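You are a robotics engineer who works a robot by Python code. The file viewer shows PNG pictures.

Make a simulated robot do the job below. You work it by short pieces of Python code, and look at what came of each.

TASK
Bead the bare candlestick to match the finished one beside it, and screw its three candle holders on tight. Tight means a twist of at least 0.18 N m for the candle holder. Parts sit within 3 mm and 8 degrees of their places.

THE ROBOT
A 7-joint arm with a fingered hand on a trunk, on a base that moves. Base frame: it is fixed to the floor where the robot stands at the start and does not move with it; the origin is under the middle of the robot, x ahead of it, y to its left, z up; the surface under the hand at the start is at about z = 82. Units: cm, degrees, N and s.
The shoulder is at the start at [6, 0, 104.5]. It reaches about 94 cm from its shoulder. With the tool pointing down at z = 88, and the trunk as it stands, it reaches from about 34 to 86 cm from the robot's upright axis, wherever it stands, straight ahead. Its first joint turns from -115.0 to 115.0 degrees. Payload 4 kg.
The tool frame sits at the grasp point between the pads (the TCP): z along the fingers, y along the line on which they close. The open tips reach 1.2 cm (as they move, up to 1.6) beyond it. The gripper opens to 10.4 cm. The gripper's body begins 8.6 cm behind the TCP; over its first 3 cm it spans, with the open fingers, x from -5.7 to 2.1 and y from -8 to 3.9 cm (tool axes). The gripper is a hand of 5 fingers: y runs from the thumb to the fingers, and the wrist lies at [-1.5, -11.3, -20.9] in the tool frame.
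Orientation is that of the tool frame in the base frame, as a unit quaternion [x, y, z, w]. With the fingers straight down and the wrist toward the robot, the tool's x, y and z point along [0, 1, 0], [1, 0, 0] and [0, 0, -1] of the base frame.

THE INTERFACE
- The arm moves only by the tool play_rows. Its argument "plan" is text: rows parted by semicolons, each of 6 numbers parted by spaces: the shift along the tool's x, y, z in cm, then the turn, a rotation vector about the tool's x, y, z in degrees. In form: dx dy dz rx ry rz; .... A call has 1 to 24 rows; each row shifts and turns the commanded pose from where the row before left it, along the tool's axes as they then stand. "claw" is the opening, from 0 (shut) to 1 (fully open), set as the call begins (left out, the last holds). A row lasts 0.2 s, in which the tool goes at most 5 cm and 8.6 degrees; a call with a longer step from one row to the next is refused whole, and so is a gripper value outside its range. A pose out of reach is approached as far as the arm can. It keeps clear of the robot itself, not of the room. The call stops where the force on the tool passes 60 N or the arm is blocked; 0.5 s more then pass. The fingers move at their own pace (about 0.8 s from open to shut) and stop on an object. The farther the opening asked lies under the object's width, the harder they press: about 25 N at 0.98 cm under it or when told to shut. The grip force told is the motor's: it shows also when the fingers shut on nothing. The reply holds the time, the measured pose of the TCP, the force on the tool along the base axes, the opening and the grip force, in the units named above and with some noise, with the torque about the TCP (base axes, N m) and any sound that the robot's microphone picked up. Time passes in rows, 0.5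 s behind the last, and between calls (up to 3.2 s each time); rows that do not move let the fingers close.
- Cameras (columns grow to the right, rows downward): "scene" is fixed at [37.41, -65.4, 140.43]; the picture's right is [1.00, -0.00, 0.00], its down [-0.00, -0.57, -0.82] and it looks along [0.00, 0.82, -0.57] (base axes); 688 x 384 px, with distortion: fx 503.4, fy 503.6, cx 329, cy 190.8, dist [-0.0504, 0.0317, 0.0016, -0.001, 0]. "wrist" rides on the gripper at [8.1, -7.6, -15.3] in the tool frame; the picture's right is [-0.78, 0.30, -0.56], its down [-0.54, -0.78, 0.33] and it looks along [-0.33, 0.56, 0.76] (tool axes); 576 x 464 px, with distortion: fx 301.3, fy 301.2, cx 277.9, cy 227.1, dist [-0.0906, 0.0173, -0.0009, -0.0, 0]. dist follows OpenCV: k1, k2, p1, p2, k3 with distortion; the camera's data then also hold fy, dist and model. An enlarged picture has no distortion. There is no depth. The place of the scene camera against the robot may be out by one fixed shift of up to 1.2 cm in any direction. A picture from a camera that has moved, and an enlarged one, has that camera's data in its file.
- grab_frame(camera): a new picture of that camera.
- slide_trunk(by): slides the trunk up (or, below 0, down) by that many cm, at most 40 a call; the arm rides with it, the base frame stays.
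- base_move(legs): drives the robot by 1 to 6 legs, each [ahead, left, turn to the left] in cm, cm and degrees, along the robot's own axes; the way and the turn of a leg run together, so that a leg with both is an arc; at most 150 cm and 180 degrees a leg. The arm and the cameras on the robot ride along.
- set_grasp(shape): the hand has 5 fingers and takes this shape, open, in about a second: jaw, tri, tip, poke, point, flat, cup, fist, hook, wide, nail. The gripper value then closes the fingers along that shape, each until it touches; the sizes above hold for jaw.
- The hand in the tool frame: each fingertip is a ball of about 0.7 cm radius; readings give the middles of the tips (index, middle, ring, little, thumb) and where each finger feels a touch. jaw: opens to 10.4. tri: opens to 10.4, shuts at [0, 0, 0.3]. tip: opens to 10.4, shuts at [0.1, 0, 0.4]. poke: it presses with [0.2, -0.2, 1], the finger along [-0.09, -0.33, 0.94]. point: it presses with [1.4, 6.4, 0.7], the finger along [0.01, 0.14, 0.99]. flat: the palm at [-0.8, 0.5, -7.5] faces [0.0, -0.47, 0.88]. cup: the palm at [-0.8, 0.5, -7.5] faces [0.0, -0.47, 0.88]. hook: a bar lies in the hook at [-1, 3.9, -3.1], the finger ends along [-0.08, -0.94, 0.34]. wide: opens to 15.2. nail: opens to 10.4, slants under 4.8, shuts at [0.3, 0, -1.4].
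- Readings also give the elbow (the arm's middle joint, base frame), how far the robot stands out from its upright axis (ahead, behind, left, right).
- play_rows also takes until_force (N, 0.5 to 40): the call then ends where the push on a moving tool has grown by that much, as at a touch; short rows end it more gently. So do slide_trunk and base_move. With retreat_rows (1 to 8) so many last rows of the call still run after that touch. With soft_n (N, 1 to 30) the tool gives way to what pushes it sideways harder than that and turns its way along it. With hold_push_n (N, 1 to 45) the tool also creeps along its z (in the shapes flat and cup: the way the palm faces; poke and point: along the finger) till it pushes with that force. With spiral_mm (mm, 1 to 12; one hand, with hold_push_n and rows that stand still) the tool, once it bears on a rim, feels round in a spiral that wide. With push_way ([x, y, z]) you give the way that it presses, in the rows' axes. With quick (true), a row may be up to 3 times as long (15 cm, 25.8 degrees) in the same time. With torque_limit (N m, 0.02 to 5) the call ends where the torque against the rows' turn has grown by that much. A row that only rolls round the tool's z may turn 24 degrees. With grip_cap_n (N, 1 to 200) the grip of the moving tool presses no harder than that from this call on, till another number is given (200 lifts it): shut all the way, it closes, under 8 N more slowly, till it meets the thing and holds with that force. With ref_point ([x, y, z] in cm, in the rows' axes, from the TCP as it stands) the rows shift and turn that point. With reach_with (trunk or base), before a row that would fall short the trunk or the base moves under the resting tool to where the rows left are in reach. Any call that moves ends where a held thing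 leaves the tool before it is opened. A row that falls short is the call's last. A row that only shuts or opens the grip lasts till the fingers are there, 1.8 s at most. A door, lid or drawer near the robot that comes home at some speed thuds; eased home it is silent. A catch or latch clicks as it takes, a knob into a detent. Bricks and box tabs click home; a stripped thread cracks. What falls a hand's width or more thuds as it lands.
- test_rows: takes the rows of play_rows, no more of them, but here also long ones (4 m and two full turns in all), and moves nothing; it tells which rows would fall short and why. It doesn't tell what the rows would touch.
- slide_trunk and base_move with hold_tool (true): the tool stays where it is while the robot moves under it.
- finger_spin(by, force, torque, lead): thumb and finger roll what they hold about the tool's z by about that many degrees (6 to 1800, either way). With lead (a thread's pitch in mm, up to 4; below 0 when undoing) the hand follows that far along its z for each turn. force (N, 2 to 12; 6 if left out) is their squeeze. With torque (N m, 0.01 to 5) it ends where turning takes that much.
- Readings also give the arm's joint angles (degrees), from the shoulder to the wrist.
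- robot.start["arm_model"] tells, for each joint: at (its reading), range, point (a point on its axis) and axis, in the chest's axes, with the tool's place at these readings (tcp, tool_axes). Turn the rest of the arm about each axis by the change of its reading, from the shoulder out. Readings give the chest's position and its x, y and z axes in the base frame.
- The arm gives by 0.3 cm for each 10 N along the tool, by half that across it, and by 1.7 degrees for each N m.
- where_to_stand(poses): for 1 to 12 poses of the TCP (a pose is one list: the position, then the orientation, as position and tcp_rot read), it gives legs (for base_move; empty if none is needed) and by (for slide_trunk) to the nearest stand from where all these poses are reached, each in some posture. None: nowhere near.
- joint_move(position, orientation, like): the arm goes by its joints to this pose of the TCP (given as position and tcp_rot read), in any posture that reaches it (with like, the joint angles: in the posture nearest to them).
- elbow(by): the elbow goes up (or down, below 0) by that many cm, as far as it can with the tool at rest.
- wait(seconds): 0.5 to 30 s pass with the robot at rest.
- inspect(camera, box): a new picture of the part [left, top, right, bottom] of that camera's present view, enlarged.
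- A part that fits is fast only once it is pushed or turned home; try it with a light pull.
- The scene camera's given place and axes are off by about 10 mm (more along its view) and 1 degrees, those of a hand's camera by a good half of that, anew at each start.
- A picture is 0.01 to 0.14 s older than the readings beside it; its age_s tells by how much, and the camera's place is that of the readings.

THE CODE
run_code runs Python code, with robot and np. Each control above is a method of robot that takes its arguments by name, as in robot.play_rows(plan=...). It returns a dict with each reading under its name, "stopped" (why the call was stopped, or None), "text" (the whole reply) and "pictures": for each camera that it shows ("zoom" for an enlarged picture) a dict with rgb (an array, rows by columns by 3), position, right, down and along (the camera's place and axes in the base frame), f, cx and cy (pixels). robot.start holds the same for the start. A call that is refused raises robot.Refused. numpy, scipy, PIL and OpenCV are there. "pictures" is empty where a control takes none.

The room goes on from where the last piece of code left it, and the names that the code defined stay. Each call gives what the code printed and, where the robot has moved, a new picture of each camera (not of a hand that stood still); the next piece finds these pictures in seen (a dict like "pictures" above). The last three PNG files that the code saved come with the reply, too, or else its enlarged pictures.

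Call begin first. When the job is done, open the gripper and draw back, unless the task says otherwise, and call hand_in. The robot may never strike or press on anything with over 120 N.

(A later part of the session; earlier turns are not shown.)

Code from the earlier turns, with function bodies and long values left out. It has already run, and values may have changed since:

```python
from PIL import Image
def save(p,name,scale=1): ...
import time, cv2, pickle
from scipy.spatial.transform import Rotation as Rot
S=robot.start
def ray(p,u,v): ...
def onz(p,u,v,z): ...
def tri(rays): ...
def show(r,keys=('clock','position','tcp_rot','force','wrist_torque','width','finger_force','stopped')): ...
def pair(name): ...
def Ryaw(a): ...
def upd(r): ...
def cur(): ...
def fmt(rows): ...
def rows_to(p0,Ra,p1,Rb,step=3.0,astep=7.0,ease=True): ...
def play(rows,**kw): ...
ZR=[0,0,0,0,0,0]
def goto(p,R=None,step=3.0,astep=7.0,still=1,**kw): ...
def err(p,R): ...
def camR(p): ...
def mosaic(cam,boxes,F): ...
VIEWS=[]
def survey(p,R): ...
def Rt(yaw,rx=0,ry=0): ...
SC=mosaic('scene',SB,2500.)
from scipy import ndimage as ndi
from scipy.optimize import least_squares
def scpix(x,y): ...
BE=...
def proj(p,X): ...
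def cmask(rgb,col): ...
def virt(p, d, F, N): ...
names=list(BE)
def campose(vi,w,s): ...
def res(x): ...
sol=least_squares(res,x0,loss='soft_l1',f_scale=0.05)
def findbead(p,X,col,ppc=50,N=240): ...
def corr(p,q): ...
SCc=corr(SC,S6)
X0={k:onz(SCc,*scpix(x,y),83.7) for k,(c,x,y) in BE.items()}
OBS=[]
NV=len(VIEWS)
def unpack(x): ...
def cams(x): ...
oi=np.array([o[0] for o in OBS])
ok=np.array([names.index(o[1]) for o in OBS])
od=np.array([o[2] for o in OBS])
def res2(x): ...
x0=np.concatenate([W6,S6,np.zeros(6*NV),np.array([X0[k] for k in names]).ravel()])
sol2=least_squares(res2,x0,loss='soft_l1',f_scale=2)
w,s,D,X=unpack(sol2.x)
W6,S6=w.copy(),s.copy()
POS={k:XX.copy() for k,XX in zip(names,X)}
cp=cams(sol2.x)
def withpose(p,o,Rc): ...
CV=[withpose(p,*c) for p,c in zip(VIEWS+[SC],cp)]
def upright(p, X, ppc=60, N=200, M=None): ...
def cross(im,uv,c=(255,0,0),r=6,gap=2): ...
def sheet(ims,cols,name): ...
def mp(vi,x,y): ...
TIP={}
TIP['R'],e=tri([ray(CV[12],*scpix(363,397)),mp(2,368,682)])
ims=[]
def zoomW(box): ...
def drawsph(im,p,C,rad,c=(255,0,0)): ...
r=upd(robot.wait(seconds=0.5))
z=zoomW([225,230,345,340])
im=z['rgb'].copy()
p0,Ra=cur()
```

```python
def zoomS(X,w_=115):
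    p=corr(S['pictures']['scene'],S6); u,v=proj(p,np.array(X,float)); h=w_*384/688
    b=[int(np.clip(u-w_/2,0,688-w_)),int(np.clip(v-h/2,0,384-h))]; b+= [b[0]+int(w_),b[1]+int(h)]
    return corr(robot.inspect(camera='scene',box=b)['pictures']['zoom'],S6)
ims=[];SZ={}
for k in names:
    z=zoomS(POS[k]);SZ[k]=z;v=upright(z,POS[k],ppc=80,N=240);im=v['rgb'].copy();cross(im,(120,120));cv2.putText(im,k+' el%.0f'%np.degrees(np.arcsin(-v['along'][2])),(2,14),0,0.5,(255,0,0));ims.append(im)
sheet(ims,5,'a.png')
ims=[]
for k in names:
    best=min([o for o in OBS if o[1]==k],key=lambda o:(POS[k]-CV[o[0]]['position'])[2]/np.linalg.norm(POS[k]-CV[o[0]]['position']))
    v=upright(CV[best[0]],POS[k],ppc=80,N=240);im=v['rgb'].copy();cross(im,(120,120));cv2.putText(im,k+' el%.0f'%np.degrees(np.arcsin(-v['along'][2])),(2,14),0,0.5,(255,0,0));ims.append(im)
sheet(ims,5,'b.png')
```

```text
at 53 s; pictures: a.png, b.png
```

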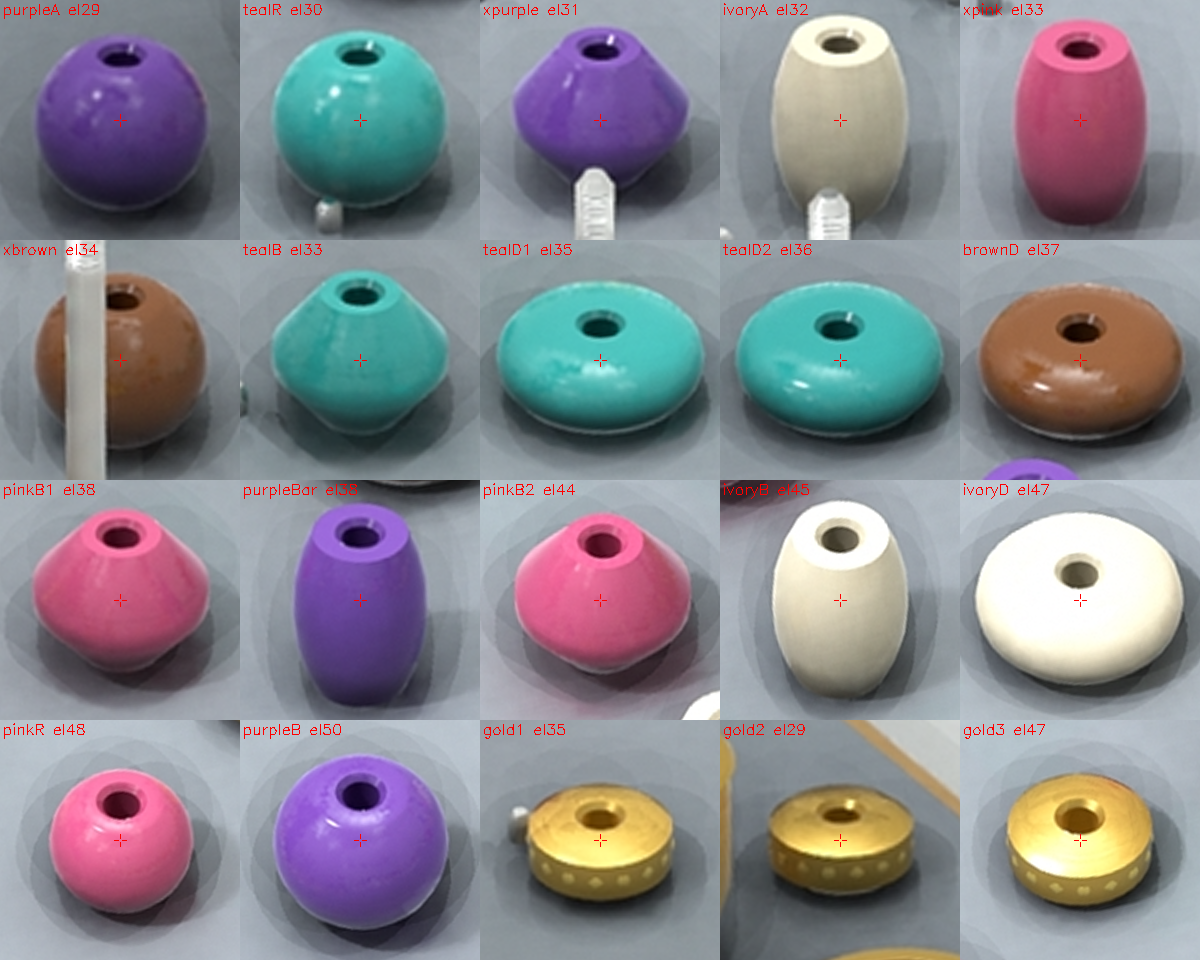

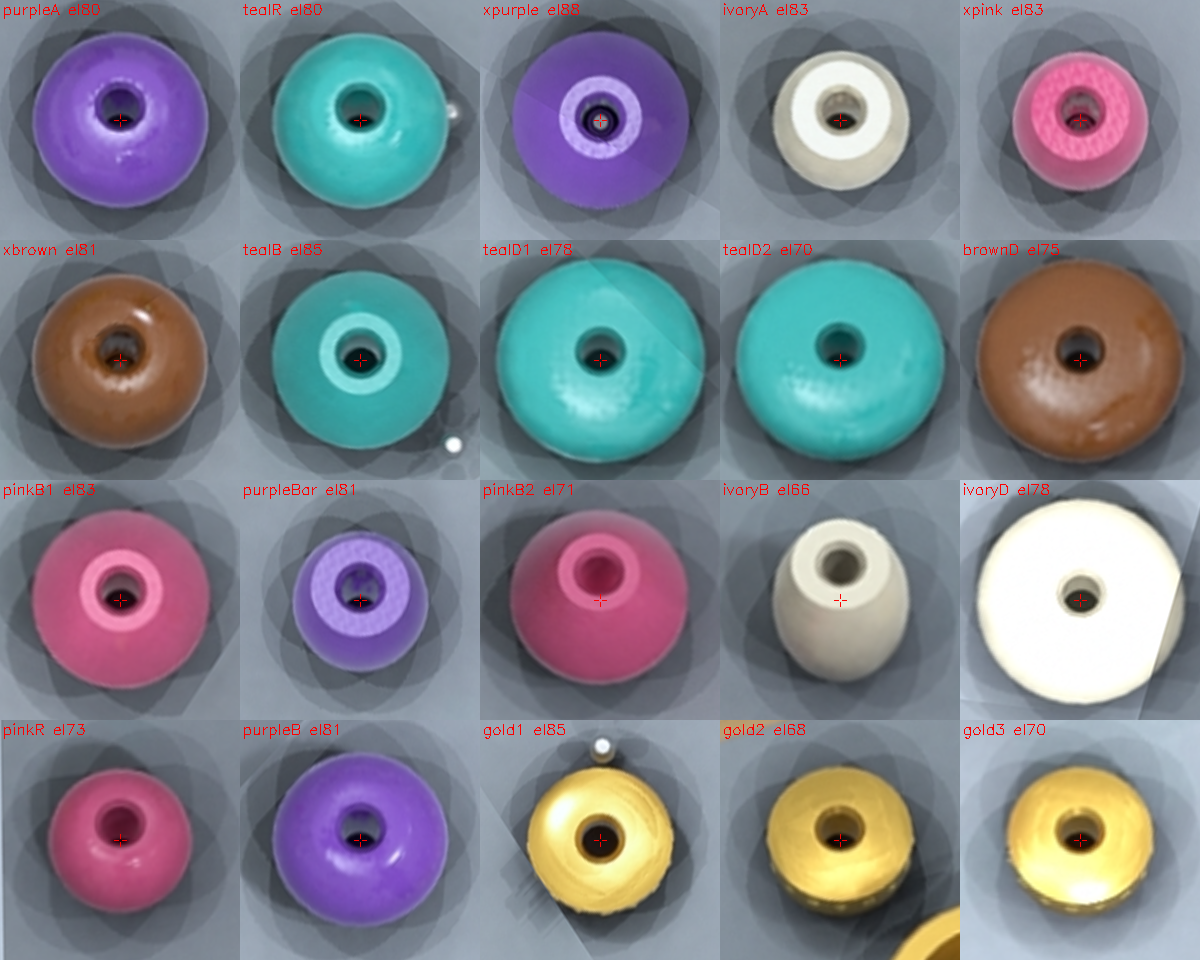

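```python
COL={k:BE[k][0] for k in BE}
ONTABLE=set(names)
K0=np.array([[301.3,0,277.9],[0,301.2,227.1],[0,0,1]]);D0=np.array([-0.0906,0.0173,-0.0009,0,0])
# nominal camera in the tool frame, from the survey readings
_Rs=[v['tcp'][1].T@camR(v) for v in VIEWS]; RTC=Rot.from_matrix(np.array(_Rs)).mean().as_matrix()
PTC=np.mean([v['tcp'][1].T@(v['position']-v['tcp'][0]) for v in VIEWS],0); print(PTC,np.std([v['tcp'][1].T@(v['position']-v['tcp'][0]) for v in VIEWS],0))
RTCc=RTC@Rot.from_rotvec(W6[3:]).as_matrix(); PTCc=PTC+RTC@W6[:3]; print(PTCc)
def rawpix(p,X):
    Xc=(np.atleast_2d(X)-p['position'])@camR(p)
    return np.squeeze(cv2.projectPoints(Xc,np.zeros(3),np.zeros(3),K0,D0)[0]),Xc[:,2]
def wcam():
    p0,Ra=cur(); return withpose({},p0+Ra@PTCc,Ra@RTCc)
def zoomAt(X,w_=100):
    (u,v),dep=rawpix(wcam(),X); h=w_*0.8
    b=[int(np.clip(u-w_/2,0,576-w_)),int(np.clip(v-h/2,0,464-h))]; b+=[b[0]+int(w_),b[1]+int(h)]
    return zoomW(b)
HANDPOLY=np.array([[255,235],[295,185],[375,160],[576,280],[576,464],[440,464],[380,350],[300,365],[245,330]],np.float32)
def vis(X,m=22):
    (u,v),dep=rawpix(wcam(),X)
    Xc=(X-wcam()['position'])@camR(wcam())
    if dep[0]<5 or np.hypot(Xc[0],Xc[1])/Xc[2]>1.4: return False
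    return m<u<576-m and m<v<464-m and cv2.pointPolygonTest(HANDPOLY,(float(u),float(v)),True)<-8
def shifted(p,fix):
    t,dp,dR=fix; return withpose(p,t+dp+dR@(p['position']-t),dR@camR(p))
def solvefix(obs,verbose=True):
    t=cur()[0]
    def f(x):
        dR=Rot.from_rotvec(x[3:]).as_matrix();out=[]
        for X,o,d in obs: out+=list(np.cross(X-(t+x[:3]+dR@(o-t)),dR@d)/0.01)
        return np.array(out+list(x[:3]/0.1)+list(np.degrees(x[3:])/0.1))
    s_=least_squares(f,np.zeros(6),loss='soft_l1',f_scale=2)
    e=np.linalg.norm(f(s_.x)[:-6].reshape(-1,3),axis=1)*0.01
    if verbose: print('fix',s_.x[:3],np.degrees(s_.x[3:]),'n',len(obs),'res',np.round(e,2))
    return t,s_.x[:3],Rot.from_rotvec(s_.x[3:]).as_matrix()
def locobs(nmax=7,skip=()):
    obs=[];t=cur()[0];zs=[]
    ks=sorted([k for k in ONTABLE if k not in skip and k!='gold2' and vis(POS[k])],key=lambda k:np.linalg.norm(POS[k]-wcam()['position']))
    for k in ks:
        if len(obs)>=nmax: break
        o=None
        for z in zs+[None]:
            if z is None: z=zoomAt(POS[k],140); zs.append(z)
            u,v=proj(z,POS[k])
            if not(30<u<546 and 30<v<430): continue
            o=findbead(z,POS[k],COL[k],N=200)
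            if o and o[1]>0.95: obs.append((POS[k],z['position'],o[0]));break
            if z is zs[-1] and len(zs)>8: break
    return obs
def localize(nmax=7,skip=(),verbose=True): return solvefix(locobs(nmax,skip),verbose)
FT=[]
for p_,yaw in (([53,2,101],0),([53,2,101],-75),([53,2,101],60)):
    goto(p_,yaw,still=2); r=upd(robot.wait(seconds=0.6)); fx=localize()
    zw=shifted(zoomW([225,230,345,340]),fx); zs_=zoomS(cur()[0]+[0,0,1.5])
    Rtool=camR(zw)@RTCc.T; ptool=zw['position']-Rtool@PTCc
    FT.append((ptool,Rtool,np.array(r['fingertips']),zw,zs_))
ims=[]
for ptool,Rtool,ft,zw,zs_ in FT:
    v=upright(zs_,ptool+[0,0,0.5],ppc=70,N=480,M=380);im=v['rgb'].copy()
    for t in (0,1,4): drawsph(im,v,ptool+Rtool@ft[t],0.7)
    ims.append(im)
sheet(ims,3,'a.png')
```

```text
[  8.147  -7.593 -15.356] [0.083 0.072 0.053]
[  8.333  -7.95  -15.837]
fix [ 0.114  0.062 -0.059] [-0.032 -0.064  0.034] n 7 res [0.01 0.01 0.   0.01 0.   0.   0.01]
fix [0.035 0.064 0.122] [ 0.039 -0.003 -0.078] n 7 res [0.   0.01 0.   0.   0.   0.02 0.01]
fix [ 0.022 -0.045 -0.031] [-0.076  0.008 -0.02 ] n 7 res [0.01 0.01 0.   0.01 0.01 0.   0.01]
at 66 s; pictures: scene, wrist, a.png
```

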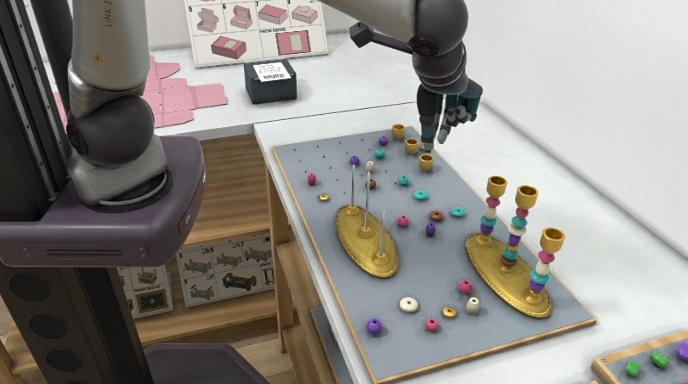

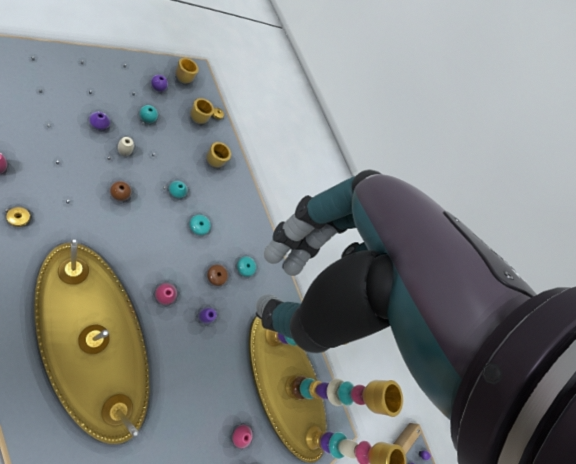

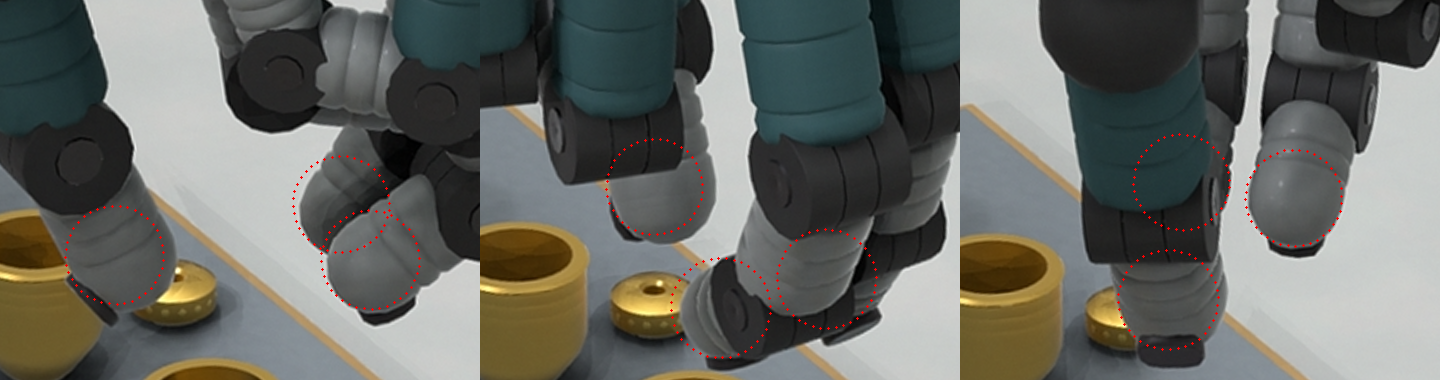

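```python
for vi,v in enumerate(VIEWS):
    t,Ra=v['tcp']
    print(vi,'true-pic',CV[vi]['position']-corr(v,W6)['position'],'true-tcp',CV[vi]['position']-(t+Ra@PTCc),'pic-tcp',v['position']-(t+Ra@PTC))
for i in range(6):
    r=upd(robot.wait(seconds=1.0)); z=robot.inspect(camera='wrist',box=[100,100,200,180])['pictures']['zoom']
    fx=localize(nmax=4,verbose=False); zz=shifted(corr(z,W6),fx)
    print(r['position'],z['position'],np.round(z['along'],4),zz['position'])
```

```text
0 true-pic [-0.049 -0.079 -0.045] true-tcp [ 0.062 -0.018  0.03 ] pic-tcp [0.111 0.061 0.075]
1 true-pic [0.04  0.053 0.063] true-tcp [ 0.017 -0.007  0.038] pic-tcp [-0.025 -0.059 -0.027]
2 true-pic [-0.041 -0.038 -0.013] true-tcp [ 0.026 -0.106  0.   ] pic-tcp [ 0.068 -0.069  0.014]
3 true-pic [ 0.015  0.004 -0.094] true-tcp [-0.069  0.03  -0.044] pic-tcp [-0.085  0.025  0.05 ]
4 true-pic [-0.008  0.007 -0.075] true-tcp [ 0.021 -0.039 -0.058] pic-tcp [ 0.029 -0.046  0.017]
5 true-pic [ 0.036  0.035 -0.012] true-tcp [0.022 0.012 0.02 ] pic-tcp [-0.013 -0.024  0.033]
6 true-pic [ 0.01   0.022 -0.031] true-tcp [ 0.088 -0.124 -0.019] pic-tcp [ 0.078 -0.146  0.013]
7 true-pic [-0.047 -0.098  0.119] true-tcp [-0.112 -0.026  0.095] pic-tcp [-0.065  0.072 -0.024]
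8 true-pic [ 0.031 -0.008  0.057] true-tcp [-0.004 -0.045  0.009] pic-tcp [-0.034 -0.037 -0.048]
9 true-pic [ 0.025 -0.029 -0.05 ] true-tcp [-0.071  0.118 -0.025] pic-tcp [-0.095  0.147  0.025]
10 true-pic [-0.003  0.036  0.023] true-tcp [ 0.018 -0.122 -0.077] pic-tcp [ 0.021 -0.16  -0.1  ]
11 true-pic [0.03  0.032 0.072] true-tcp [0.1   0.124 0.02 ] pic-tcp [ 0.07   0.093 -0.052]
[53.11, 2.33, 101.01] [ 42.17  -0.4  116.39] [ 0.568  0.318 -0.759] [ 41.841  -0.676 116.837]
[53.11, 2.33, 101.01] [ 42.17  -0.4  116.39] [ 0.568  0.318 -0.759] [ 41.842  -0.677 116.836]
[53.11, 2.33, 101.01] [ 42.17  -0.4  116.39] [ 0.568  0.318 -0.759] [ 41.841  -0.678 116.835]
[53.11, 2.33, 101.01] [ 42.17  -0.4  116.39] [ 0.568  0.318 -0.759] [ 41.843  -0.677 116.835]
[53.11, 2.33, 101.01] [ 42.17  -0.4  116.39] [ 0.568  0.318 -0.759] [ 41.841  -0.678 116.836]
[53.11, 2.33, 101.01] [ 42.17  -0.4  116.39] [ 0.568  0.318 -0.759] [ 41.842  -0.676 116.837]
at 72 s; pictures: scene, wrist, 289_zoom.png, 290_zoom.png, 291_zoom.png
```

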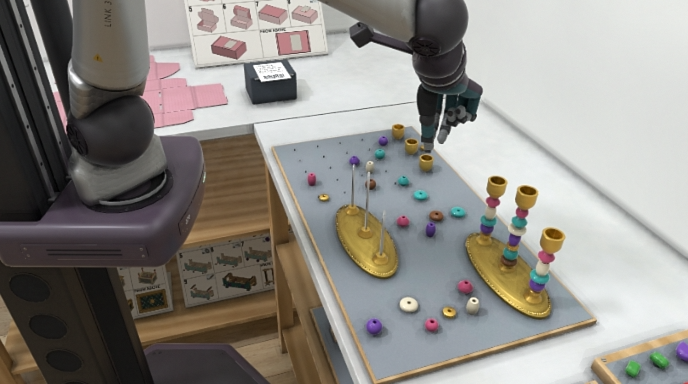

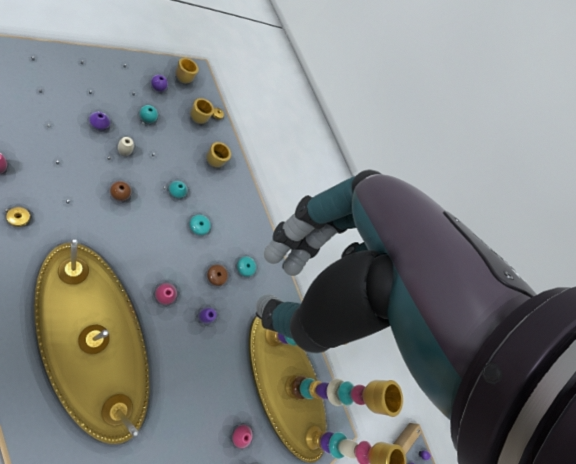

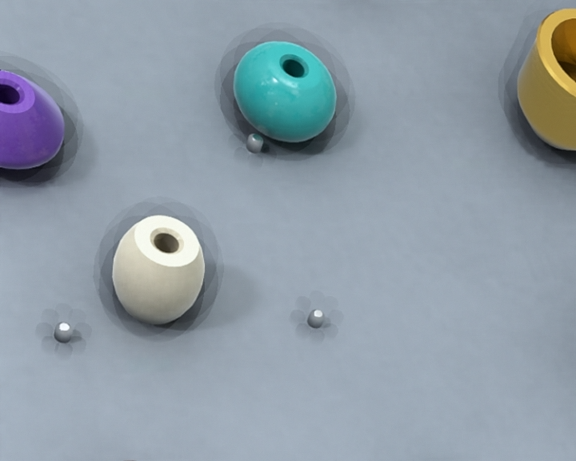

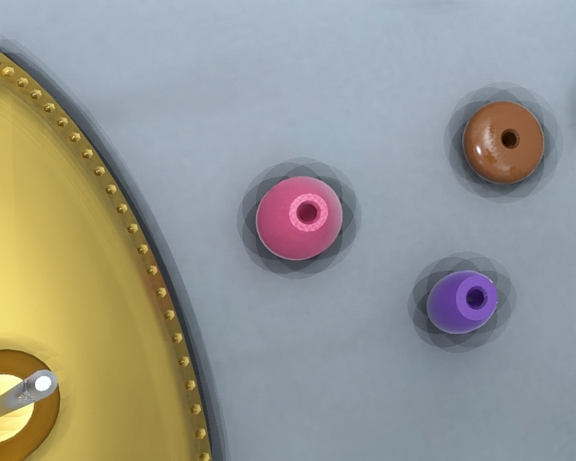

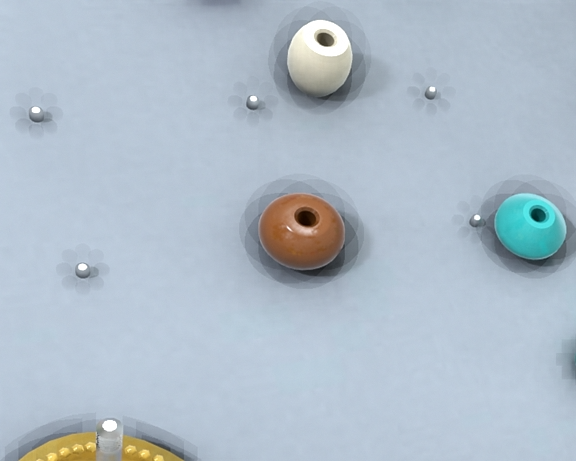

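```python
DIST={4:np.array([0,0.75,0.66]),0:np.array([0,-0.9,0.42]),1:np.array([0,-0.9,0.42])}
def arc(p,C,rad,dv,lim=0.35,n=90):
    d=C-p['position'];D_=np.linalg.norm(d);z=d/D_;x=np.cross(z,[0.3,0.1,1]);x/=np.linalg.norm(x);y=np.cross(z,x)
    a=np.linspace(0,2*np.pi,n,endpoint=False);U=np.outer(np.cos(a),x)+np.outer(np.sin(a),y)
    return U[U@dv>lim]
use=[(0,'s',4),(0,'s',1),(0,'s',0),(1,'s',4),(2,'s',1),(2,'s',4),(0,'w',0),(0,'w',1),(0,'w',4),(1,'w',0),(1,'w',1),(1,'w',4),(2,'w',0),(2,'w',1),(2,'w',4)]
ims=[];FITS=[]
for i,c,t in use:
    ptool,Rtool,ft,zw,zs_=FT[i];p=zw if c=='w' else zs_
    C=ptool+Rtool@(ft[t]+[0.1,0.1,0.08]);v=upright(p,C,ppc=120,N=260);im=v['rgb'].copy()
    drawsph(im,v,C,0.75 if t==4 else 0.68);cv2.putText(im,'%d%s%d'%(i,c,t),(2,14),0,0.5,(255,0,0));ims.append(im)
sheet(ims,5,'a.png')
```

```text
at 72 s; pictures: a.png
```

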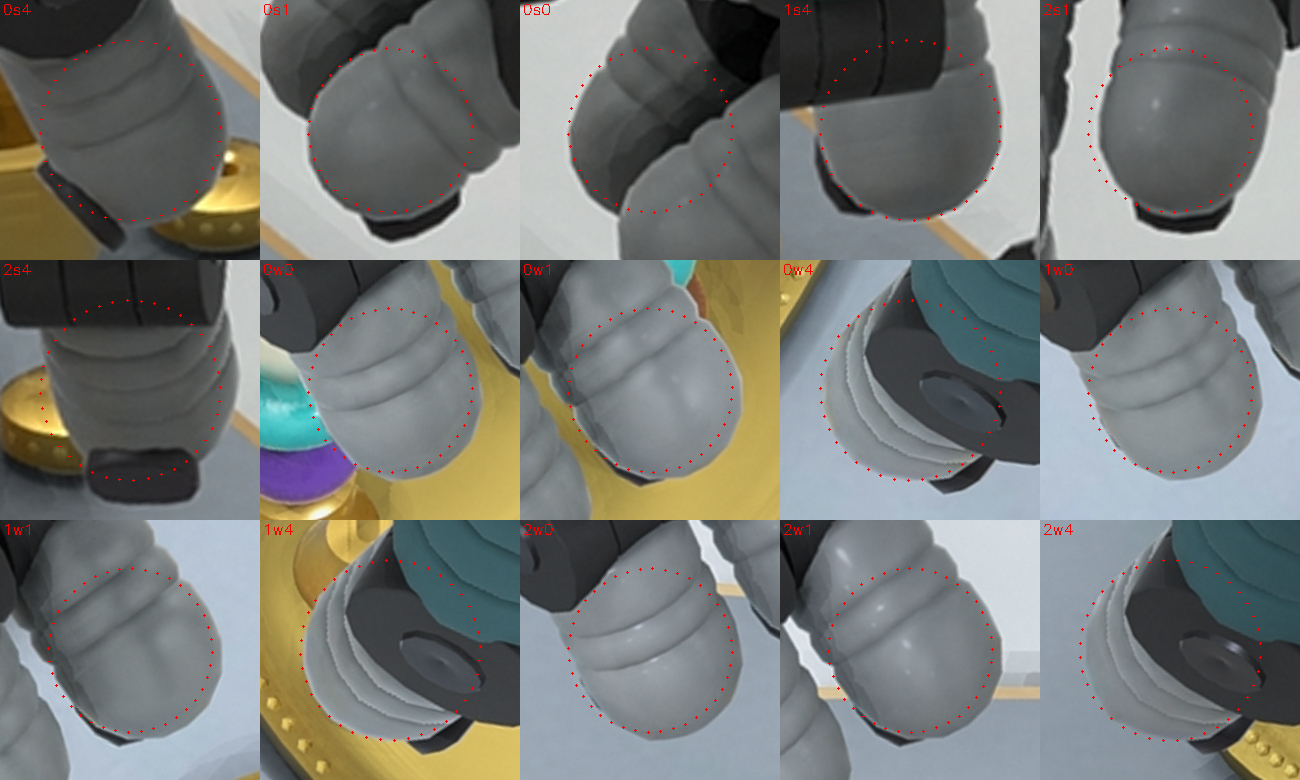

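```python
OFF=np.array([0.07,0.08,0.08]); PTCt=PTCc-OFF
CUP={}
CUP['c1'],e=tri([ray(CV[12],*scpix(405,145)),mp(4,477,361)]);print(CUP['c1'],e)
CUP['c2'],e=tri([ray(CV[12],*scpix(445,189)),mp(4,493,440)]);print(CUP['c2'],e)
CUP['c3'],e=tri([ray(CV[12],*scpix(489,237)),mp(4,512,529),mp(5,84,583)]);print(CUP['c3'],e)
MOD={}
MOD['L'],e=tri([ray(CV[12],*scpix(704,304)),mp(2,458,349),mp(5,526,360)]);print(MOD['L'],e)
MOD['M'],e=tri([ray(CV[12],*scpix(795,335)),mp(2,576,371),mp(5,606,312)]);print(MOD['M'],e)
MOD['R'],e=tri([ray(CV[12],*scpix(874,464)),mp(5,637,308)]);print(MOD['R'],e)
BASE={}
BASE['L'],e=tri([ray(CV[12],*scpix(267,383)),mp(4,207,782),mp(5,452,740)]);print(BASE['L'],e)
BASE['M'],e=tri([ray(CV[12],*scpix(308,450)),mp(2,197,673),mp(5,519,671)]);print(BASE['M'],e)
BASE['R'],e=tri([ray(CV[12],*scpix(353,525)),mp(2,327,685)]);print(BASE['R'],e)
goto([53,2,103],20)
PATH=[]
for wd in (4.2,3.6,3.2,2.8,2.4,2.0,1.6,1.2,0.8):
    r=play([ZR]*3,claw=wd/10.4); ft=np.array(r['fingertips']); PATH.append((wd,r['width'],ft)); print(wd,r['width'],ft[[0,1,4]].ravel())
for wd in (2.4,3.2):
    r=play([ZR]*3,claw=wd/10.4); ft=np.array(r['fingertips']); print(wd,r['width'],ft[[0,1,4]].ravel())
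```

```text
[53.009 35.106 86.059] [np.float64(0.041772920241094684), np.float64(0.041772920241070134)]
[55.083 28.817 85.811] [np.float64(0.08566917123969953), np.float64(0.08566917123968901)]
[57.138 22.09  85.873] [np.float64(0.05141814772086997), np.float64(0.08844704405092113), np.float64(0.04147625351375695)]
[62.897 -1.629 96.154] [np.float64(0.05586634248207135), np.float64(0.019496080925360575), np.float64(0.03908295147527195)]
[64.896 -7.891 98.553] [np.float64(0.05014473953802609), np.float64(0.07702938940754629), np.float64(0.0637646334280467)]
[ 66.752 -14.215  96.143] [np.float64(0.04308562606026132), np.float64(0.043085626060272574)]
[41.571  6.421 85.359] [np.float64(0.030863342992362295), np.float64(0.07759577936218955), np.float64(0.06955998301173244)]
[43.564  0.159 85.325] [np.float64(0.034851513876353844), np.float64(0.0443432668423311), np.float64(0.046144882523464506)]
[45.471 -6.165 85.473] [np.float64(0.03955726910503528), np.float64(0.039557269105032974)]
4.2 4.19 [ 0.81  2.79  0.4  -0.9   2.76  0.32  0.   -2.94  0.31]
3.6 3.29 [ 0.95  2.47  0.47 -0.85  2.43  0.39 -0.03 -2.51  0.31]
3.2 3.04 [ 0.79  2.26  0.43 -0.9   2.3   0.39  0.   -2.43  0.29]
2.8 2.56 [ 0.82  2.11  0.31 -0.84  2.06  0.43  0.06 -2.11  0.31]
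2.4 2.27 [ 0.79  1.93  0.44 -0.86  1.87  0.43 -0.01 -1.95  0.27]
2.0 1.92 [ 0.81  1.73  0.37 -0.9   1.68  0.41  0.03 -1.76  0.32]
1.6 1.55 [ 0.77  1.45  0.35 -0.88  1.53  0.44 -0.05 -1.62  0.31]
1.2 1.04 [ 0.91  1.25  0.43 -0.93  1.28  0.38 -0.04 -1.38  0.25]
0.8 0.9 [ 0.89  1.1   0.39 -0.87  1.11  0.4   0.01 -1.1   0.27]
2.4 2.5 [ 0.92  1.89  0.36 -0.8   1.88  0.47  0.03 -1.99  0.31]
3.2 3.18 [ 0.92  2.3   0.45 -0.8   2.3   0.35 -0.09 -2.35  0.29]
at 84 s; pictures: scene, wrist
```

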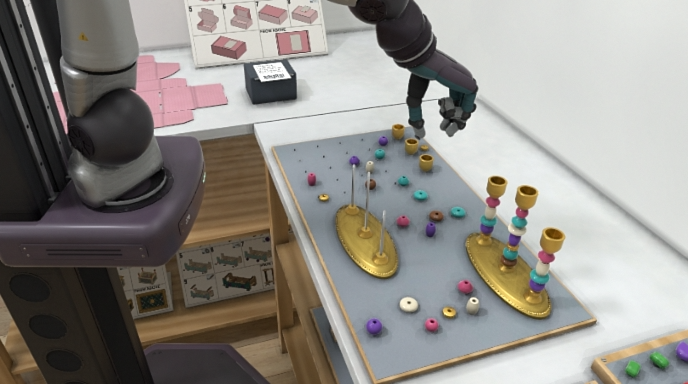

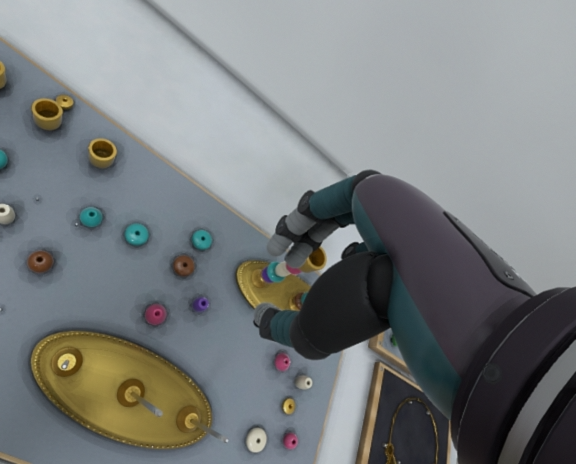

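```python
OFF=np.array([0.0,0.04,0.04]); PTCt=PTCc-OFF
ZT=82.83
# radius, half height
DIM={}
for k in names:
    DIM[k]=(1.1,1.06) if k in('purpleA','purpleB','tealR','xbrown') else (0.9,0.86) if k=='pinkR' else (1.1,0.9) if k in('xpurple','tealB','pinkB1','pinkB2') else (0.85,1.3) if k in('ivoryA','ivoryB','xpink','purpleBar') else (0.9,0.48) if k.startswith('gold') else (1.3,0.58)
RODSTATE={k:[0.25,TIP[k][2]] for k in 'LMR'}
CUPON=set(CUP)
def obstacles(skip=()):
    ob=[(k,POS[k][0],POS[k][1],DIM[k][0],ZT+2*DIM[k][1]) for k in ONTABLE if k not in skip]
    ob+=[(k,*CUP[k][:2],1.65,86.1) for k in CUPON if k not in skip]
    ob+=[('mod'+k,*MOD[k][:2],1.7,MOD[k][2]) for k in MOD]
    ob+=[('rod'+k,*TIP[k][:2],*RODSTATE[k]) for k in 'LMR' if 'rod'+k not in skip]
    for s_ in np.linspace(-1,1,7):
        ob.append(('base',*(TIP['M']+s_*(TIP['L']-TIP['M']))[:2],4.6-1.2*abs(s_)**2,84.5)); ob.append(('mbase',*(MOD['M']+s_*(MOD['L']-MOD['M']))[:2],4.6-1.2*abs(s_)**2,84.5))
    return ob
def handpts(w_):
    e=(w_-2)/2;P=[]
    def cap(a,b,r0,r1=None):
        r1=r1 or r0
        for s_ in np.linspace(0,1,6): P.append([*(np.array(a)*(1-s_)+np.array(b)*s_),r0*(1-s_)+r1*s_])
    cap([0,-1.8-e,0.3],[0,-2.3-e,-1.3],0.85);cap([0,-2.3-e,-1.3],[0,-3.1-0.7*e,-4.5],0.85,1.1);cap([0,-3.1-0.7*e,-4.5],[0,-2.4,-7.3],1.3,1.7)
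    for x in(-0.9,0.9):
        cap([x,1.7+e,0.4],[x,3.1+0.8*e,-0.3],0.75);cap([x,3.1+0.8*e,-0.3],[x,4.7+0.5*e,-2.7],0.8);cap([x,4.7+0.5*e,-2.7],[x,4.3,-7],0.85)
    for x in(-2.6,-3.8,-4.9):
        for y in(-0.8,0.8,2.4): cap([x,y,-3.2],[x,y,-8],0.9)
    for x in(-4.2,-1.6,1):
        cap([x,3.6,-7.5],[x,-5,-11],1.6); cap([x,2.5,-10],[x,-6.5,-10.2],1.6)
    cap([-1.5,-3,-12],[-1.5,-11.3,-20.9],4.2,5);cap([8.3,-8,-16.5],[-1.5,-11.3,-20.9],2.5)
    return np.array(P)
def clearance(p,R,w_,skip=()):
    if np.isscalar(R): R=Ryaw(R)
    H=handpts(w_);Q=np.array(p)+H[:,:3]@R.T;best=(99,None)
    for n,x,y,rad,top in obstacles(skip):
        dr=np.maximum(np.hypot(Q[:,0]-x,Q[:,1]-y)-rad,0);dz=np.maximum(Q[:,2]-top,0);d=(np.hypot(dr,dz)-H[:,3]).min()
        if d<best[0]: best=(round(float(d),1),n)
    return best
for k in names:
    if k[0]=='x': continue
    print(k,[(a,clearance([*POS[k][:2],84.2],a,2*DIM[k][0]+0.8,(k,))[0]) for a in range(-90,121,15)])
for k in 'LMR':
    print(k,[(a,clearance(TIP[k]+[0,0,-3],a,3.2,('rod'+k,))[0]) for a in range(-90,121,15)])
```

```text
purpleA [(-90, -0.0), (-75, 0.3), (-60, 0.0), (-45, -0.4), (-30, -0.3), (-15, -0.3), (0, -0.8), (15, -0.8), (30, -0.8), (45, -0.8), (60, -0.8), (75, -0.7), (90, 0.1), (105, 0.4), (120, 0.4)]
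tealR [(-90, 0.5), (-75, 1.4), (-60, 1.1), (-45, 1.1), (-30, 1.1), (-15, 0.7), (0, -0.0), (15, 0.1), (30, -0.1), (45, 0.5), (60, 0.0), (75, 0.1), (90, -0.0), (105, 0.3), (120, 0.5)]
ivoryA [(-90, 0.1), (-75, 0.0), (-60, 0.2), (-45, 0.0), (-30, 0.2), (-15, 0.7), (0, 1.2), (15, 1.6), (30, 1.1), (45, 0.5), (60, 0.5), (75, 0.4), (90, 0.2), (105, -0.6), (120, -0.8)]
tealB [(-90, 0.0), (-75, -0.3), (-60, -0.1), (-45, -0.3), (-30, -0.1), (-15, 0.5), (0, 1.3), (15, 1.0), (30, 0.3), (45, 0.4), (60, 0.3), (75, 0.8), (90, 1.0), (105, 0.5), (120, 0.5)]
tealD1 [(-90, 0.8), (-75, 0.6), (-60, 0.3), (-45, 0.5), (-30, 1.0), (-15, 1.6), (0, 2.3), (15, 2.5), (30, 2.5), (45, 2.4), (60, 1.7), (75, 0.9), (90, 0.0), (105, -0.6), (120, -0.4)]
tealD2 [(-90, 0.9), (-75, 1.0), (-60, 0.9), (-45, 0.9), (-30, 0.3), (-15, 0.2), (0, -0.3), (15, -0.4), (30, -0.2), (45, 0.3), (60, -1.2), (75, -1.6), (90, -1.3), (105, -0.9), (120, -0.6)]
brownD [(-90, -0.6), (-75, 0.5), (-60, 1.1), (-45, 0.7), (-30, 0.0), (-15, -0.6), (0, -0.7), (15, -0.5), (30, -0.7), (45, -0.6), (60, 0.1), (75, 0.4), (90, -0.8), (105, -0.7), (120, -0.5)]
pinkB1 [(-90, 0.5), (-75, 0.9), (-60, -0.1), (-45, -0.7), (-30, -0.4), (-15, -0.7), (0, -1.5), (15, -1.2), (30, -0.7), (45, -0.3), (60, 0.4), (75, 0.9), (90, 1.3), (105, 1.9), (120, 1.2)]
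purpleBar [(-90, 1.0), (-75, 1.4), (-60, 1.3), (-45, 0.9), (-30, 0.8), (-15, 0.9), (0, 0.9), (15, 0.4), (30, -0.0), (45, -0.1), (60, -0.2), (75, -0.1), (90, -0.2), (105, -0.3), (120, -1.6)]
pinkB2 [(-90, -0.8), (-75, -0.8), (-60, -0.6), (-45, 0.3), (-30, -0.1), (-15, -0.6), (0, -0.8), (15, -0.8), (30, -0.8), (45, -0.8), (60, -0.5), (75, -0.7), (90, -0.4), (105, -0.2), (120, -0.9)]
ivoryB [(-90, -0.4), (-75, -0.2), (-60, 0.4), (-45, 0.9), (-30, 0.4), (-15, -0.1), (0, -0.4), (15, -0.4), (30, -0.1), (45, 0.2), (60, -0.6), (75, -0.8), (90, -0.8), (105, -0.8), (120, -0.8)]
ivoryD [(-90, 0.0), (-75, -0.7), (-60, -0.5), (-45, -0.7), (-30, -0.4), (-15, 0.5), (0, 0.5), (15, 0.8), (30, 1.5), (45, 2.0), (60, 2.0), (75, 1.6), (90, 1.0), (105, 0.5), (120, 0.2)]
pinkR [(-90, 1.0), (-75, 0.6), (-60, 0.4), (-45, 0.5), (-30, 0.8), (-15, 0.7), (0, 0.1), (15, -0.3), (30, -0.3), (45, -0.2), (60, -0.3), (75, -0.1), (90, -0.1), (105, -0.3), (120, -0.2)]
purpleB [(-90, 3.5), (-75, 4.1), (-60, 4.4), (-45, 3.5), (-30, 2.7), (-15, 2.2), (0, 1.8), (15, 1.2), (30, 1.1), (45, 1.2), (60, 1.2), (75, 1.7), (90, 2.4), (105, 2.5), (120, 2.6)]
gold1 [(-90, 0.3), (-75, -0.2), (-60, -0.3), (-45, -0.2), (-30, -0.3), (-15, -0.1), (0, -0.0), (15, 0.4), (30, 1.1), (45, 1.3), (60, 1.0), (75, 0.4), (90, -0.7), (105, -0.9), (120, -0.9)]
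gold2 [(-90, 0.0), (-75, 0.4), (-60, 0.4), (-45, 0.4), (-30, 0.4), (-15, 0.0), (0, -0.7), (15, -0.9), (30, -0.9), (45, -0.9), (60, -0.5), (75, 0.2), (90, 0.8), (105, 0.9), (120, 0.1)]
gold3 [(-90, -0.3), (-75, 1.0), (-60, 0.7), (-45, 0.2), (-30, -0.4), (-15, -0.8), (0, -0.8), (15, -0.8), (30, -0.8), (45, -0.4), (60, 0.1), (75, 0.0), (90, 0.6), (105, 1.1), (120, 1.1)]
L [(-90, 0.6), (-75, 0.7), (-60, 0.5), (-45, 1.3), (-30, 0.6), (-15, 0.2), (0, 0.4), (15, 0.7), (30, 0.6), (45, 1.4), (60, 2.6), (75, 2.5), (90, 1.9), (105, 1.6), (120, 1.7)]
M [(-90, 1.5), (-75, 1.6), (-60, 1.5), (-45, 1.9), (-30, 2.6), (-15, 2.0), (0, 2.1), (15, 2.2), (30, 2.2), (45, 2.6), (60, 2.9), (75, 2.0), (90, 1.5), (105, 1.6), (120, 1.4)]
R [(-90, 1.9), (-75, 1.6), (-60, 1.8), (-45, 2.4), (-30, 3.2), (-15, 3.9), (0, 4.6), (15, 4.8), (30, 4.3), (45, 3.5), (60, 2.6), (75, 1.6), (90, 0.6), (105, 0.7), (120, 0.5)]
at 84 s; pictures: none, as the robot has not moved
```

```python
PINS=[onz(CV[12],*scpix(x,y),ZT+0.2) for x,y in [(95,214),(164,204),(231,194),(297,185),(111,246),(182,235),(251,224),(319,213),(128,279),(202,267),(343,244),(222,302),(296,290),(368,279),(165,354),(245,341),(395,313)]]
print(np.array(PINS)[:,:2].round(1).tolist())
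_ob0=obstacles
def obstacles(skip=()): return _ob0(skip)+[('pin',p[0],p[1],0.17,ZT+0.45) for p in PINS]
def settle(): return upd(robot.wait(seconds=0.5))
def truetool(fx,z=None):
    z=z or zoomW([225,230,345,340]); zw=shifted(z,fx); Rtool=camR(zw)@RTCc.T
    return zw['position']-Rtool@PTCt,Rtool,zw
def nudge(d,drot=(0,0,0),step=1.0,**kw):
    p0,Ra=cur(); Rb=Rot.from_rotvec(np.radians(drot)).as_matrix()@Ra
    r=play(rows_to(p0,Ra,p0+np.array(d,float),Rb,step,3.0)+[ZR],**kw); return r
def rerr(Rt_,Ra):
    if np.isscalar(Rt_): Rt_=Ryaw(Rt_)
    return np.degrees(Rot.from_matrix(Rt_@Ra.T).as_rotvec())
def yc(rb): return ((rb+0.68)-np.sqrt((rb+0.68)**2-0.7225))/2
def picktarget(k,yaw,z): 
    t=POS[k]-Ryaw(yaw)@[0,yc(DIM[k][0]),0]; t[2]=z; return t
k='brownD';yaw=-60
print(clearance(picktarget(k,yaw,84.2),yaw,3.4,(k,)))
t=picktarget(k,yaw,103); goto(t,yaw,claw=3.4/10.4)
t=picktarget(k,yaw,87); goto(t,yaw,step=2); settle()
fx=localize(); pt,Rtl,zw=truetool(fx); print(t-pt,rerr(yaw,Rtl),err(t,yaw))
nudge(t-pt+[0,0,-1.5],rerr(yaw,Rtl)); settle(); t=picktarget(k,yaw,85.5)
fx=localize(); pt,Rtl,zw=truetool(fx); print(t-pt,rerr(yaw,Rtl),err(t,yaw))
save(zw,'a.png');save(zoomS(POS[k]+[0,0,1.5]),'b.png')
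```

```text
[[30.2, 30.2], [35.2, 31.7], [40.1, 33.2], [45.1, 34.5], [31.5, 25.7], [36.5, 27.2], [41.5, 28.8], [46.5, 30.3], [32.9, 21.4], [37.9, 22.9], [47.8, 26.0], [39.2, 18.6], [44.2, 20.0], [49.2, 21.4], [35.5, 12.6], [40.6, 14.0], [50.5, 17.2]]
(1.1, 'purpleBar')
fix [ 0.169  0.02  -0.005] [ 0.001 -0.008 -0.001] n 1 res [0.]
[-0.181  0.192 -0.109] [-0.11   0.186  0.067] (array([-0.225,  0.211, -0.05 ]), array([-0.17 ,  0.192, -0.018]))
fix [ 0.074 -0.208  0.094] [-0.003 -0.009 -0.012] n 1 res [0.]
[0.094 0.037 0.12 ] [-0.161  0.32   0.056] (array([ 0.215, -0.059,  0.18 ]), array([-0.17 ,  0.192, -0.018]))
at 92 s; pictures: scene, wrist, a.png, b.png
```

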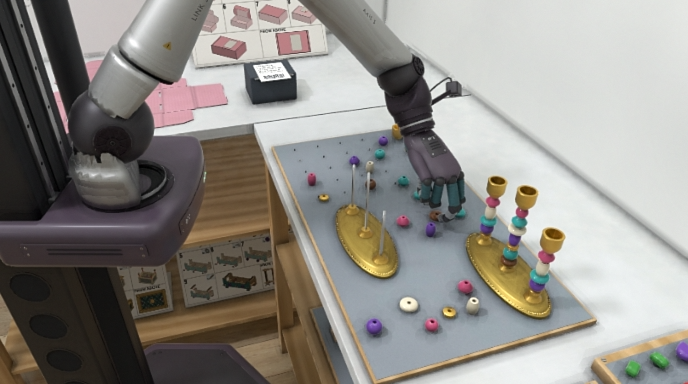

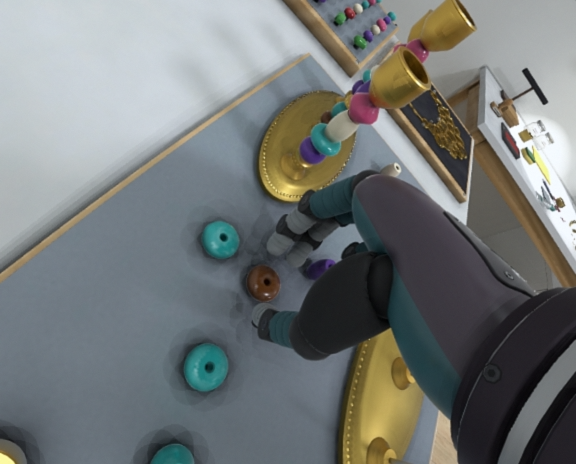

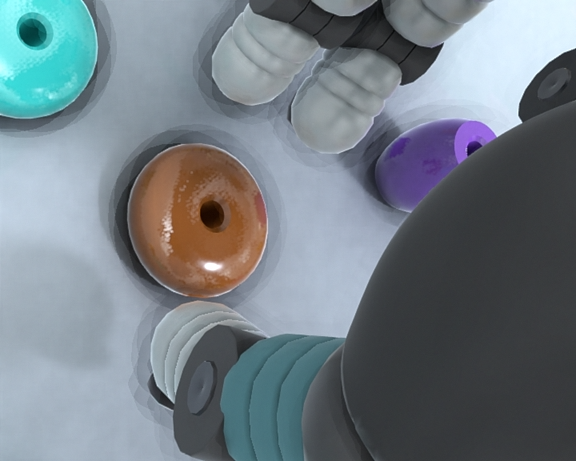

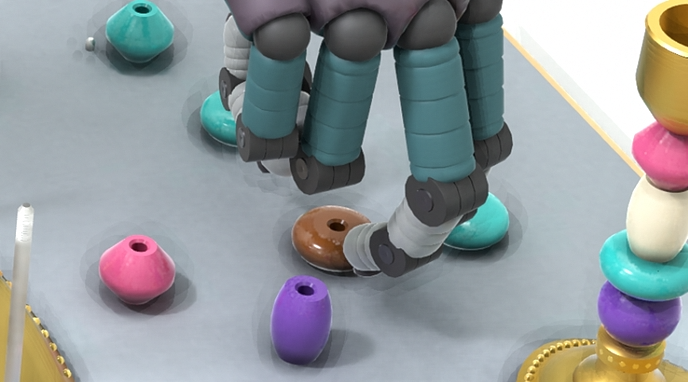

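```python
TYPE={k:('round' if k in('purpleA','purpleB','tealR','xbrown') else 'small' if k=='pinkR' else 'bicone' if k in('xpurple','tealB','pinkB1','pinkB2') else 'barrel' if k in('ivoryA','ivoryB','xpink','purpleBar') else 'gold' if k.startswith('gold') else 'disc') for k in names}
def profile(t,q):
    if t in('round','small'):
        a=np.linspace(0,np.arccos(0.31/q[0]),9); P=np.c_[q[0]*np.cos(a),q[1]*np.sin(a)]
    elif t=='bicone': P=np.array([[q[0],0],[q[0],q[3]],[q[2],q[1]]])
    elif t=='barrel':
        s_=np.linspace(0,1,6);P=np.c_[q[0]-(q[0]-q[2])*s_**2,q[1]*s_]
    elif t=='gold': P=np.array([[q[0],0],[q[0],q[2]],[q[3],q[1]]])
    elif t=='disc':
        a=np.linspace(0,np.pi/2,10);P=np.c_[q[0]*np.abs(np.cos(a))**(2/q[2]),q[1]*np.sin(a)**(2/q[2])]
    return np.vstack([P*[1,-1],P])
PQ={'round':[1.1,1.1],'small':[0.9,0.9],'bicone':[1.1,0.9,0.5,0.05],'barrel':[0.85,1.3,0.6],'gold':[0.9,0.48,0.27,0.35],'disc':[1.3,0.58,2.5]}
_a=np.linspace(0,2*np.pi,72,endpoint=False)
def frame(ax):
    ax=np.array(ax,float)/np.linalg.norm(ax);x=np.cross([0,1,0.],ax);x/=np.linalg.norm(x);return x,np.cross(ax,x),ax
def ring(C,ax,r_,h):
    x,y,z=frame(ax); return C+z*h+r_*(np.outer(np.cos(_a),x)+np.outer(np.sin(_a),y))
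def surf(P,C,ax=(0,0,1)): return np.vstack([ring(C,ax,r_,h) for r_,h in P])
_t=np.linspace(0,2*np.pi,48,endpoint=False);NN=np.c_[np.cos(_t),np.sin(_t)]
def outline(p,X,col,ppc=80,N=330,minA=0.5):
    v=virt(p,X-p['position'],ppc*np.linalg.norm(X-p['position']),N)
    m=cmask(v['rgb'],col)&(v['rgb'].sum(2)>0); m=ndi.binary_fill_holes(ndi.binary_opening(m,iterations=2))
    l,n=ndi.label(m)
    if n==0: return None
    yy,xx=np.mgrid[:N,:N];core=np.hypot(xx-N/2,yy-N/2)<0.8*ppc
    i=1+int(np.argmax([((l==j)&core).sum() for j in range(1,n+1)]));mi=l==i
    if (mi&core).sum()<minA*ppc**2: return None
    c=max(cv2.findContours(mi.astype(np.uint8),cv2.RETR_EXTERNAL,cv2.CHAIN_APPROX_NONE)[0],key=len)[:,0,:].astype(float)
    c=ndi.gaussian_filter1d(c,2,axis=0,mode='wrap')
    v['sup']=(c@NN.T).max(0)+0.5;v['ppc']=ppc;v['mask']=mi;v['cont']=c
    return v
def msup(v,P,C,ax=(0,0,1)): return (proj(v,surf(P,C,ax))@NN.T).max(0)
DATA=[]
for o in OBS:
    if o[0]<NV: DATA.append((o[1],outline(CV[o[0]],POS[o[1]],COL[o[1]])))
for k_ in names:
    if k_ not in('xpurple','ivoryA','xbrown','tealR'): DATA.append((k_,outline(SZ[k_],POS[k_],COL[k_])))
DATA=[d for d in DATA if d[1] is not None]
A_=np.c_[NN]
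for t_ in PQ:
    ds=[d for d in DATA if TYPE[d[0]]==t_]
    def f(q):
        out=[]
        for k_,v in ds:
            e=(v['sup']-msup(v,profile(t_,q),POS[k_]))/80; e=e-NN@np.linalg.lstsq(NN,e,rcond=None)[0]; out+=list(e)
        return np.array(out)
    s_=least_squares(f,PQ[t_],loss='soft_l1',f_scale=0.02,diff_step=1e-3);PQ[t_]=s_.x;print(t_,s_.x,len(ds),np.median(abs(f(s_.x))))
PROF={t_:profile(t_,PQ[t_]) for t_ in PQ}
def centerfit(v,P,C):
    e=(v['sup']-msup(v,P,C))/v['ppc'];A=np.c_[NN,np.ones(48)];best=None
    for st in range(0,48,4):
        idx=(np.arange(26)+st)%48;x=np.linalg.lstsq(np.vstack([A[idx],[0,0,1.5]]),np.r_[e[idx],0],rcond=None)[0]
        for it in range(3):
            ii=abs(e-A@x)<0.025
            if ii.sum()<8: break
            x=np.linalg.lstsq(np.vstack([A[ii],[0,0,1.5]]),np.r_[e[ii],0],rcond=None)[0]
        if best is None or ii.sum()>best[0]: best=(ii.sum(),x)
    n,x=best
    return ray(v,v['cx']+x[0]*v['ppc'],v['cy']+x[1]*v['ppc'])[1],n,x
# redo the bundle with the model-based centres
OBS=[]
for vi,p in enumerate(CV):
    for k_ in names:
        if (POS[k_]-p['position'])@p['along']<8: continue
        v=outline(p if vi<NV else SZ[k_],POS[k_],COL[k_])
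        if v is None: continue
        d,n,x=centerfit(v,PROF[TYPE[k_]],POS[k_])
        if n>=40 and abs(x[2])<0.04 and np.hypot(*x[:2])<0.15: OBS.append((vi,k_,camR(p).T@d,n))
oi=np.array([o[0] for o in OBS]);ok=np.array([names.index(o[1]) for o in OBS]);od=np.array([o[2] for o in OBS])
sol3=least_squares(res2,sol2.x,loss='soft_l1',f_scale=1)
w,s,D,X=unpack(sol3.x)
e=np.linalg.norm(res2(sol3.x)[:3*len(OBS)].reshape(-1,3),axis=1)*0.015
print('wrist',w[:3],np.degrees(w[3:6]),'scene',s[:3],np.degrees(s[3:]))
print(len(OBS),'median',np.median(e),np.percentile(e,90),e.max())
for k_,XX in zip(names,X): print(k_,XX,XX-POS[k_],(ok==names.index(k_)).sum())
```

```text
round [1.073 1.057] 29 0.014318143576329084
small [0.884 0.866] 9 0.00474486306770985
bicone [1.112 0.981 0.452 0.02 ] 34 0.020708198804848317
barrel [0.838 1.187 0.553] 30 0.019689294593096155
gold [0.904 0.488 0.237 0.35 ] 17 0.011284502443112649
disc [1.324 0.668 2.349] 40 0.019350289666440035
wrist [ 0.005  0.052 -0.634] [-0.351 -0.34   0.12 ] scene [-0.594  1.849  2.282] [ 0.094  0.254 -0.248]
132 median 0.004746441924171568 0.010230841781170784 0.016646127270126244
purpleA [49.587 32.521 83.927] [ 0.017 -0.004  0.018] 7
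tealR [49.669 27.163 83.709] [ 1.334  0.342 -0.146] 0
xpurple [42.857 24.274 83.723] [0.014 0.005 0.035] 6
ivoryA [45.823 21.171 84.047] [ 0.009  0.002 -0.03 ] 9
xpink [34.244 16.834 84.071] [ 0.002  0.01  -0.087] 5
xbrown [45.538 15.47  83.902] [ 0.005  0.    -0.002] 9
tealB [52.041 16.669 83.75 ] [ 0.004 -0.007  0.035] 3
tealD1 [54.749 12.39  83.399] [ 0.001 -0.005  0.025] 11
tealD2 [60.672  7.147 83.414] [-0.    -0.014  0.019] 10
brownD [63.632  5.995 56.403] [  7.069  -0.113 -27.029] 1
pinkB1 [50.345  4.083 83.73 ] [-0.004 -0.004  0.033] 10
purpleBar [54.662  1.433 84.145] [-0.008 -0.007 -0.032] 12
pinkB2 [ 57.631 -11.642  83.736] [-0.009 -0.012  0.006] 5
ivoryB [ 57.744 -15.701  84.09 ] [-0.025 -0.005 -0.012] 5
ivoryD [ 48.841 -14.763  83.393] [-0.012 -0.013 -0.023] 7
pinkR [ 51.41  -18.706  83.699] [-0.019 -0.012 -0.027] 9
purpleB [ 43.496 -19.051  83.885] [-0.021 -0.014 -0.05 ] 8
gold1 [36.612 11.789 83.335] [ 0.006  0.002 -0.046] 6
gold2 [58.401 30.579 83.345] [ 0.019 -0.012  0.047] 2
gold3 [ 54.399 -16.154  83.31 ] [-0.016 -0.01  -0.013] 7
at 92 s; pictures: none, as the robot has not moved
```

```python
ims=[]
for k_,vi in [('pinkB1',12),('pinkB1',0),('pinkB1',4),('pinkB1',9),('tealB',12),('tealB',3),('tealR',0),('brownD',2),('brownD',12),('purpleBar',0),('ivoryB',2),('gold3',12)]:
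    p=CV[vi] if vi<NV else SZ[k_]
    v=outline(p,POS[k_],COL[k_],ppc=100);im=v['rgb'].copy()
    for uv in v['cont'][::6]: cv2.circle(im,tuple(int(round(t)) for t in uv),1,(255,0,0),-1)
    for uv in proj(v,ring(POS[k_],(0,0,1),DIM[k_][0],0))[::3]: cv2.circle(im,tuple(int(round(t)) for t in uv),1,(0,0,255),-1)
    cross(im,(165,165));cv2.putText(im,k_+str(vi),(2,14),0,0.5,(255,0,0));ims.append(im)
sheet(ims,4,'a.png')
```

```text
at 92 s; pictures: a.png
```

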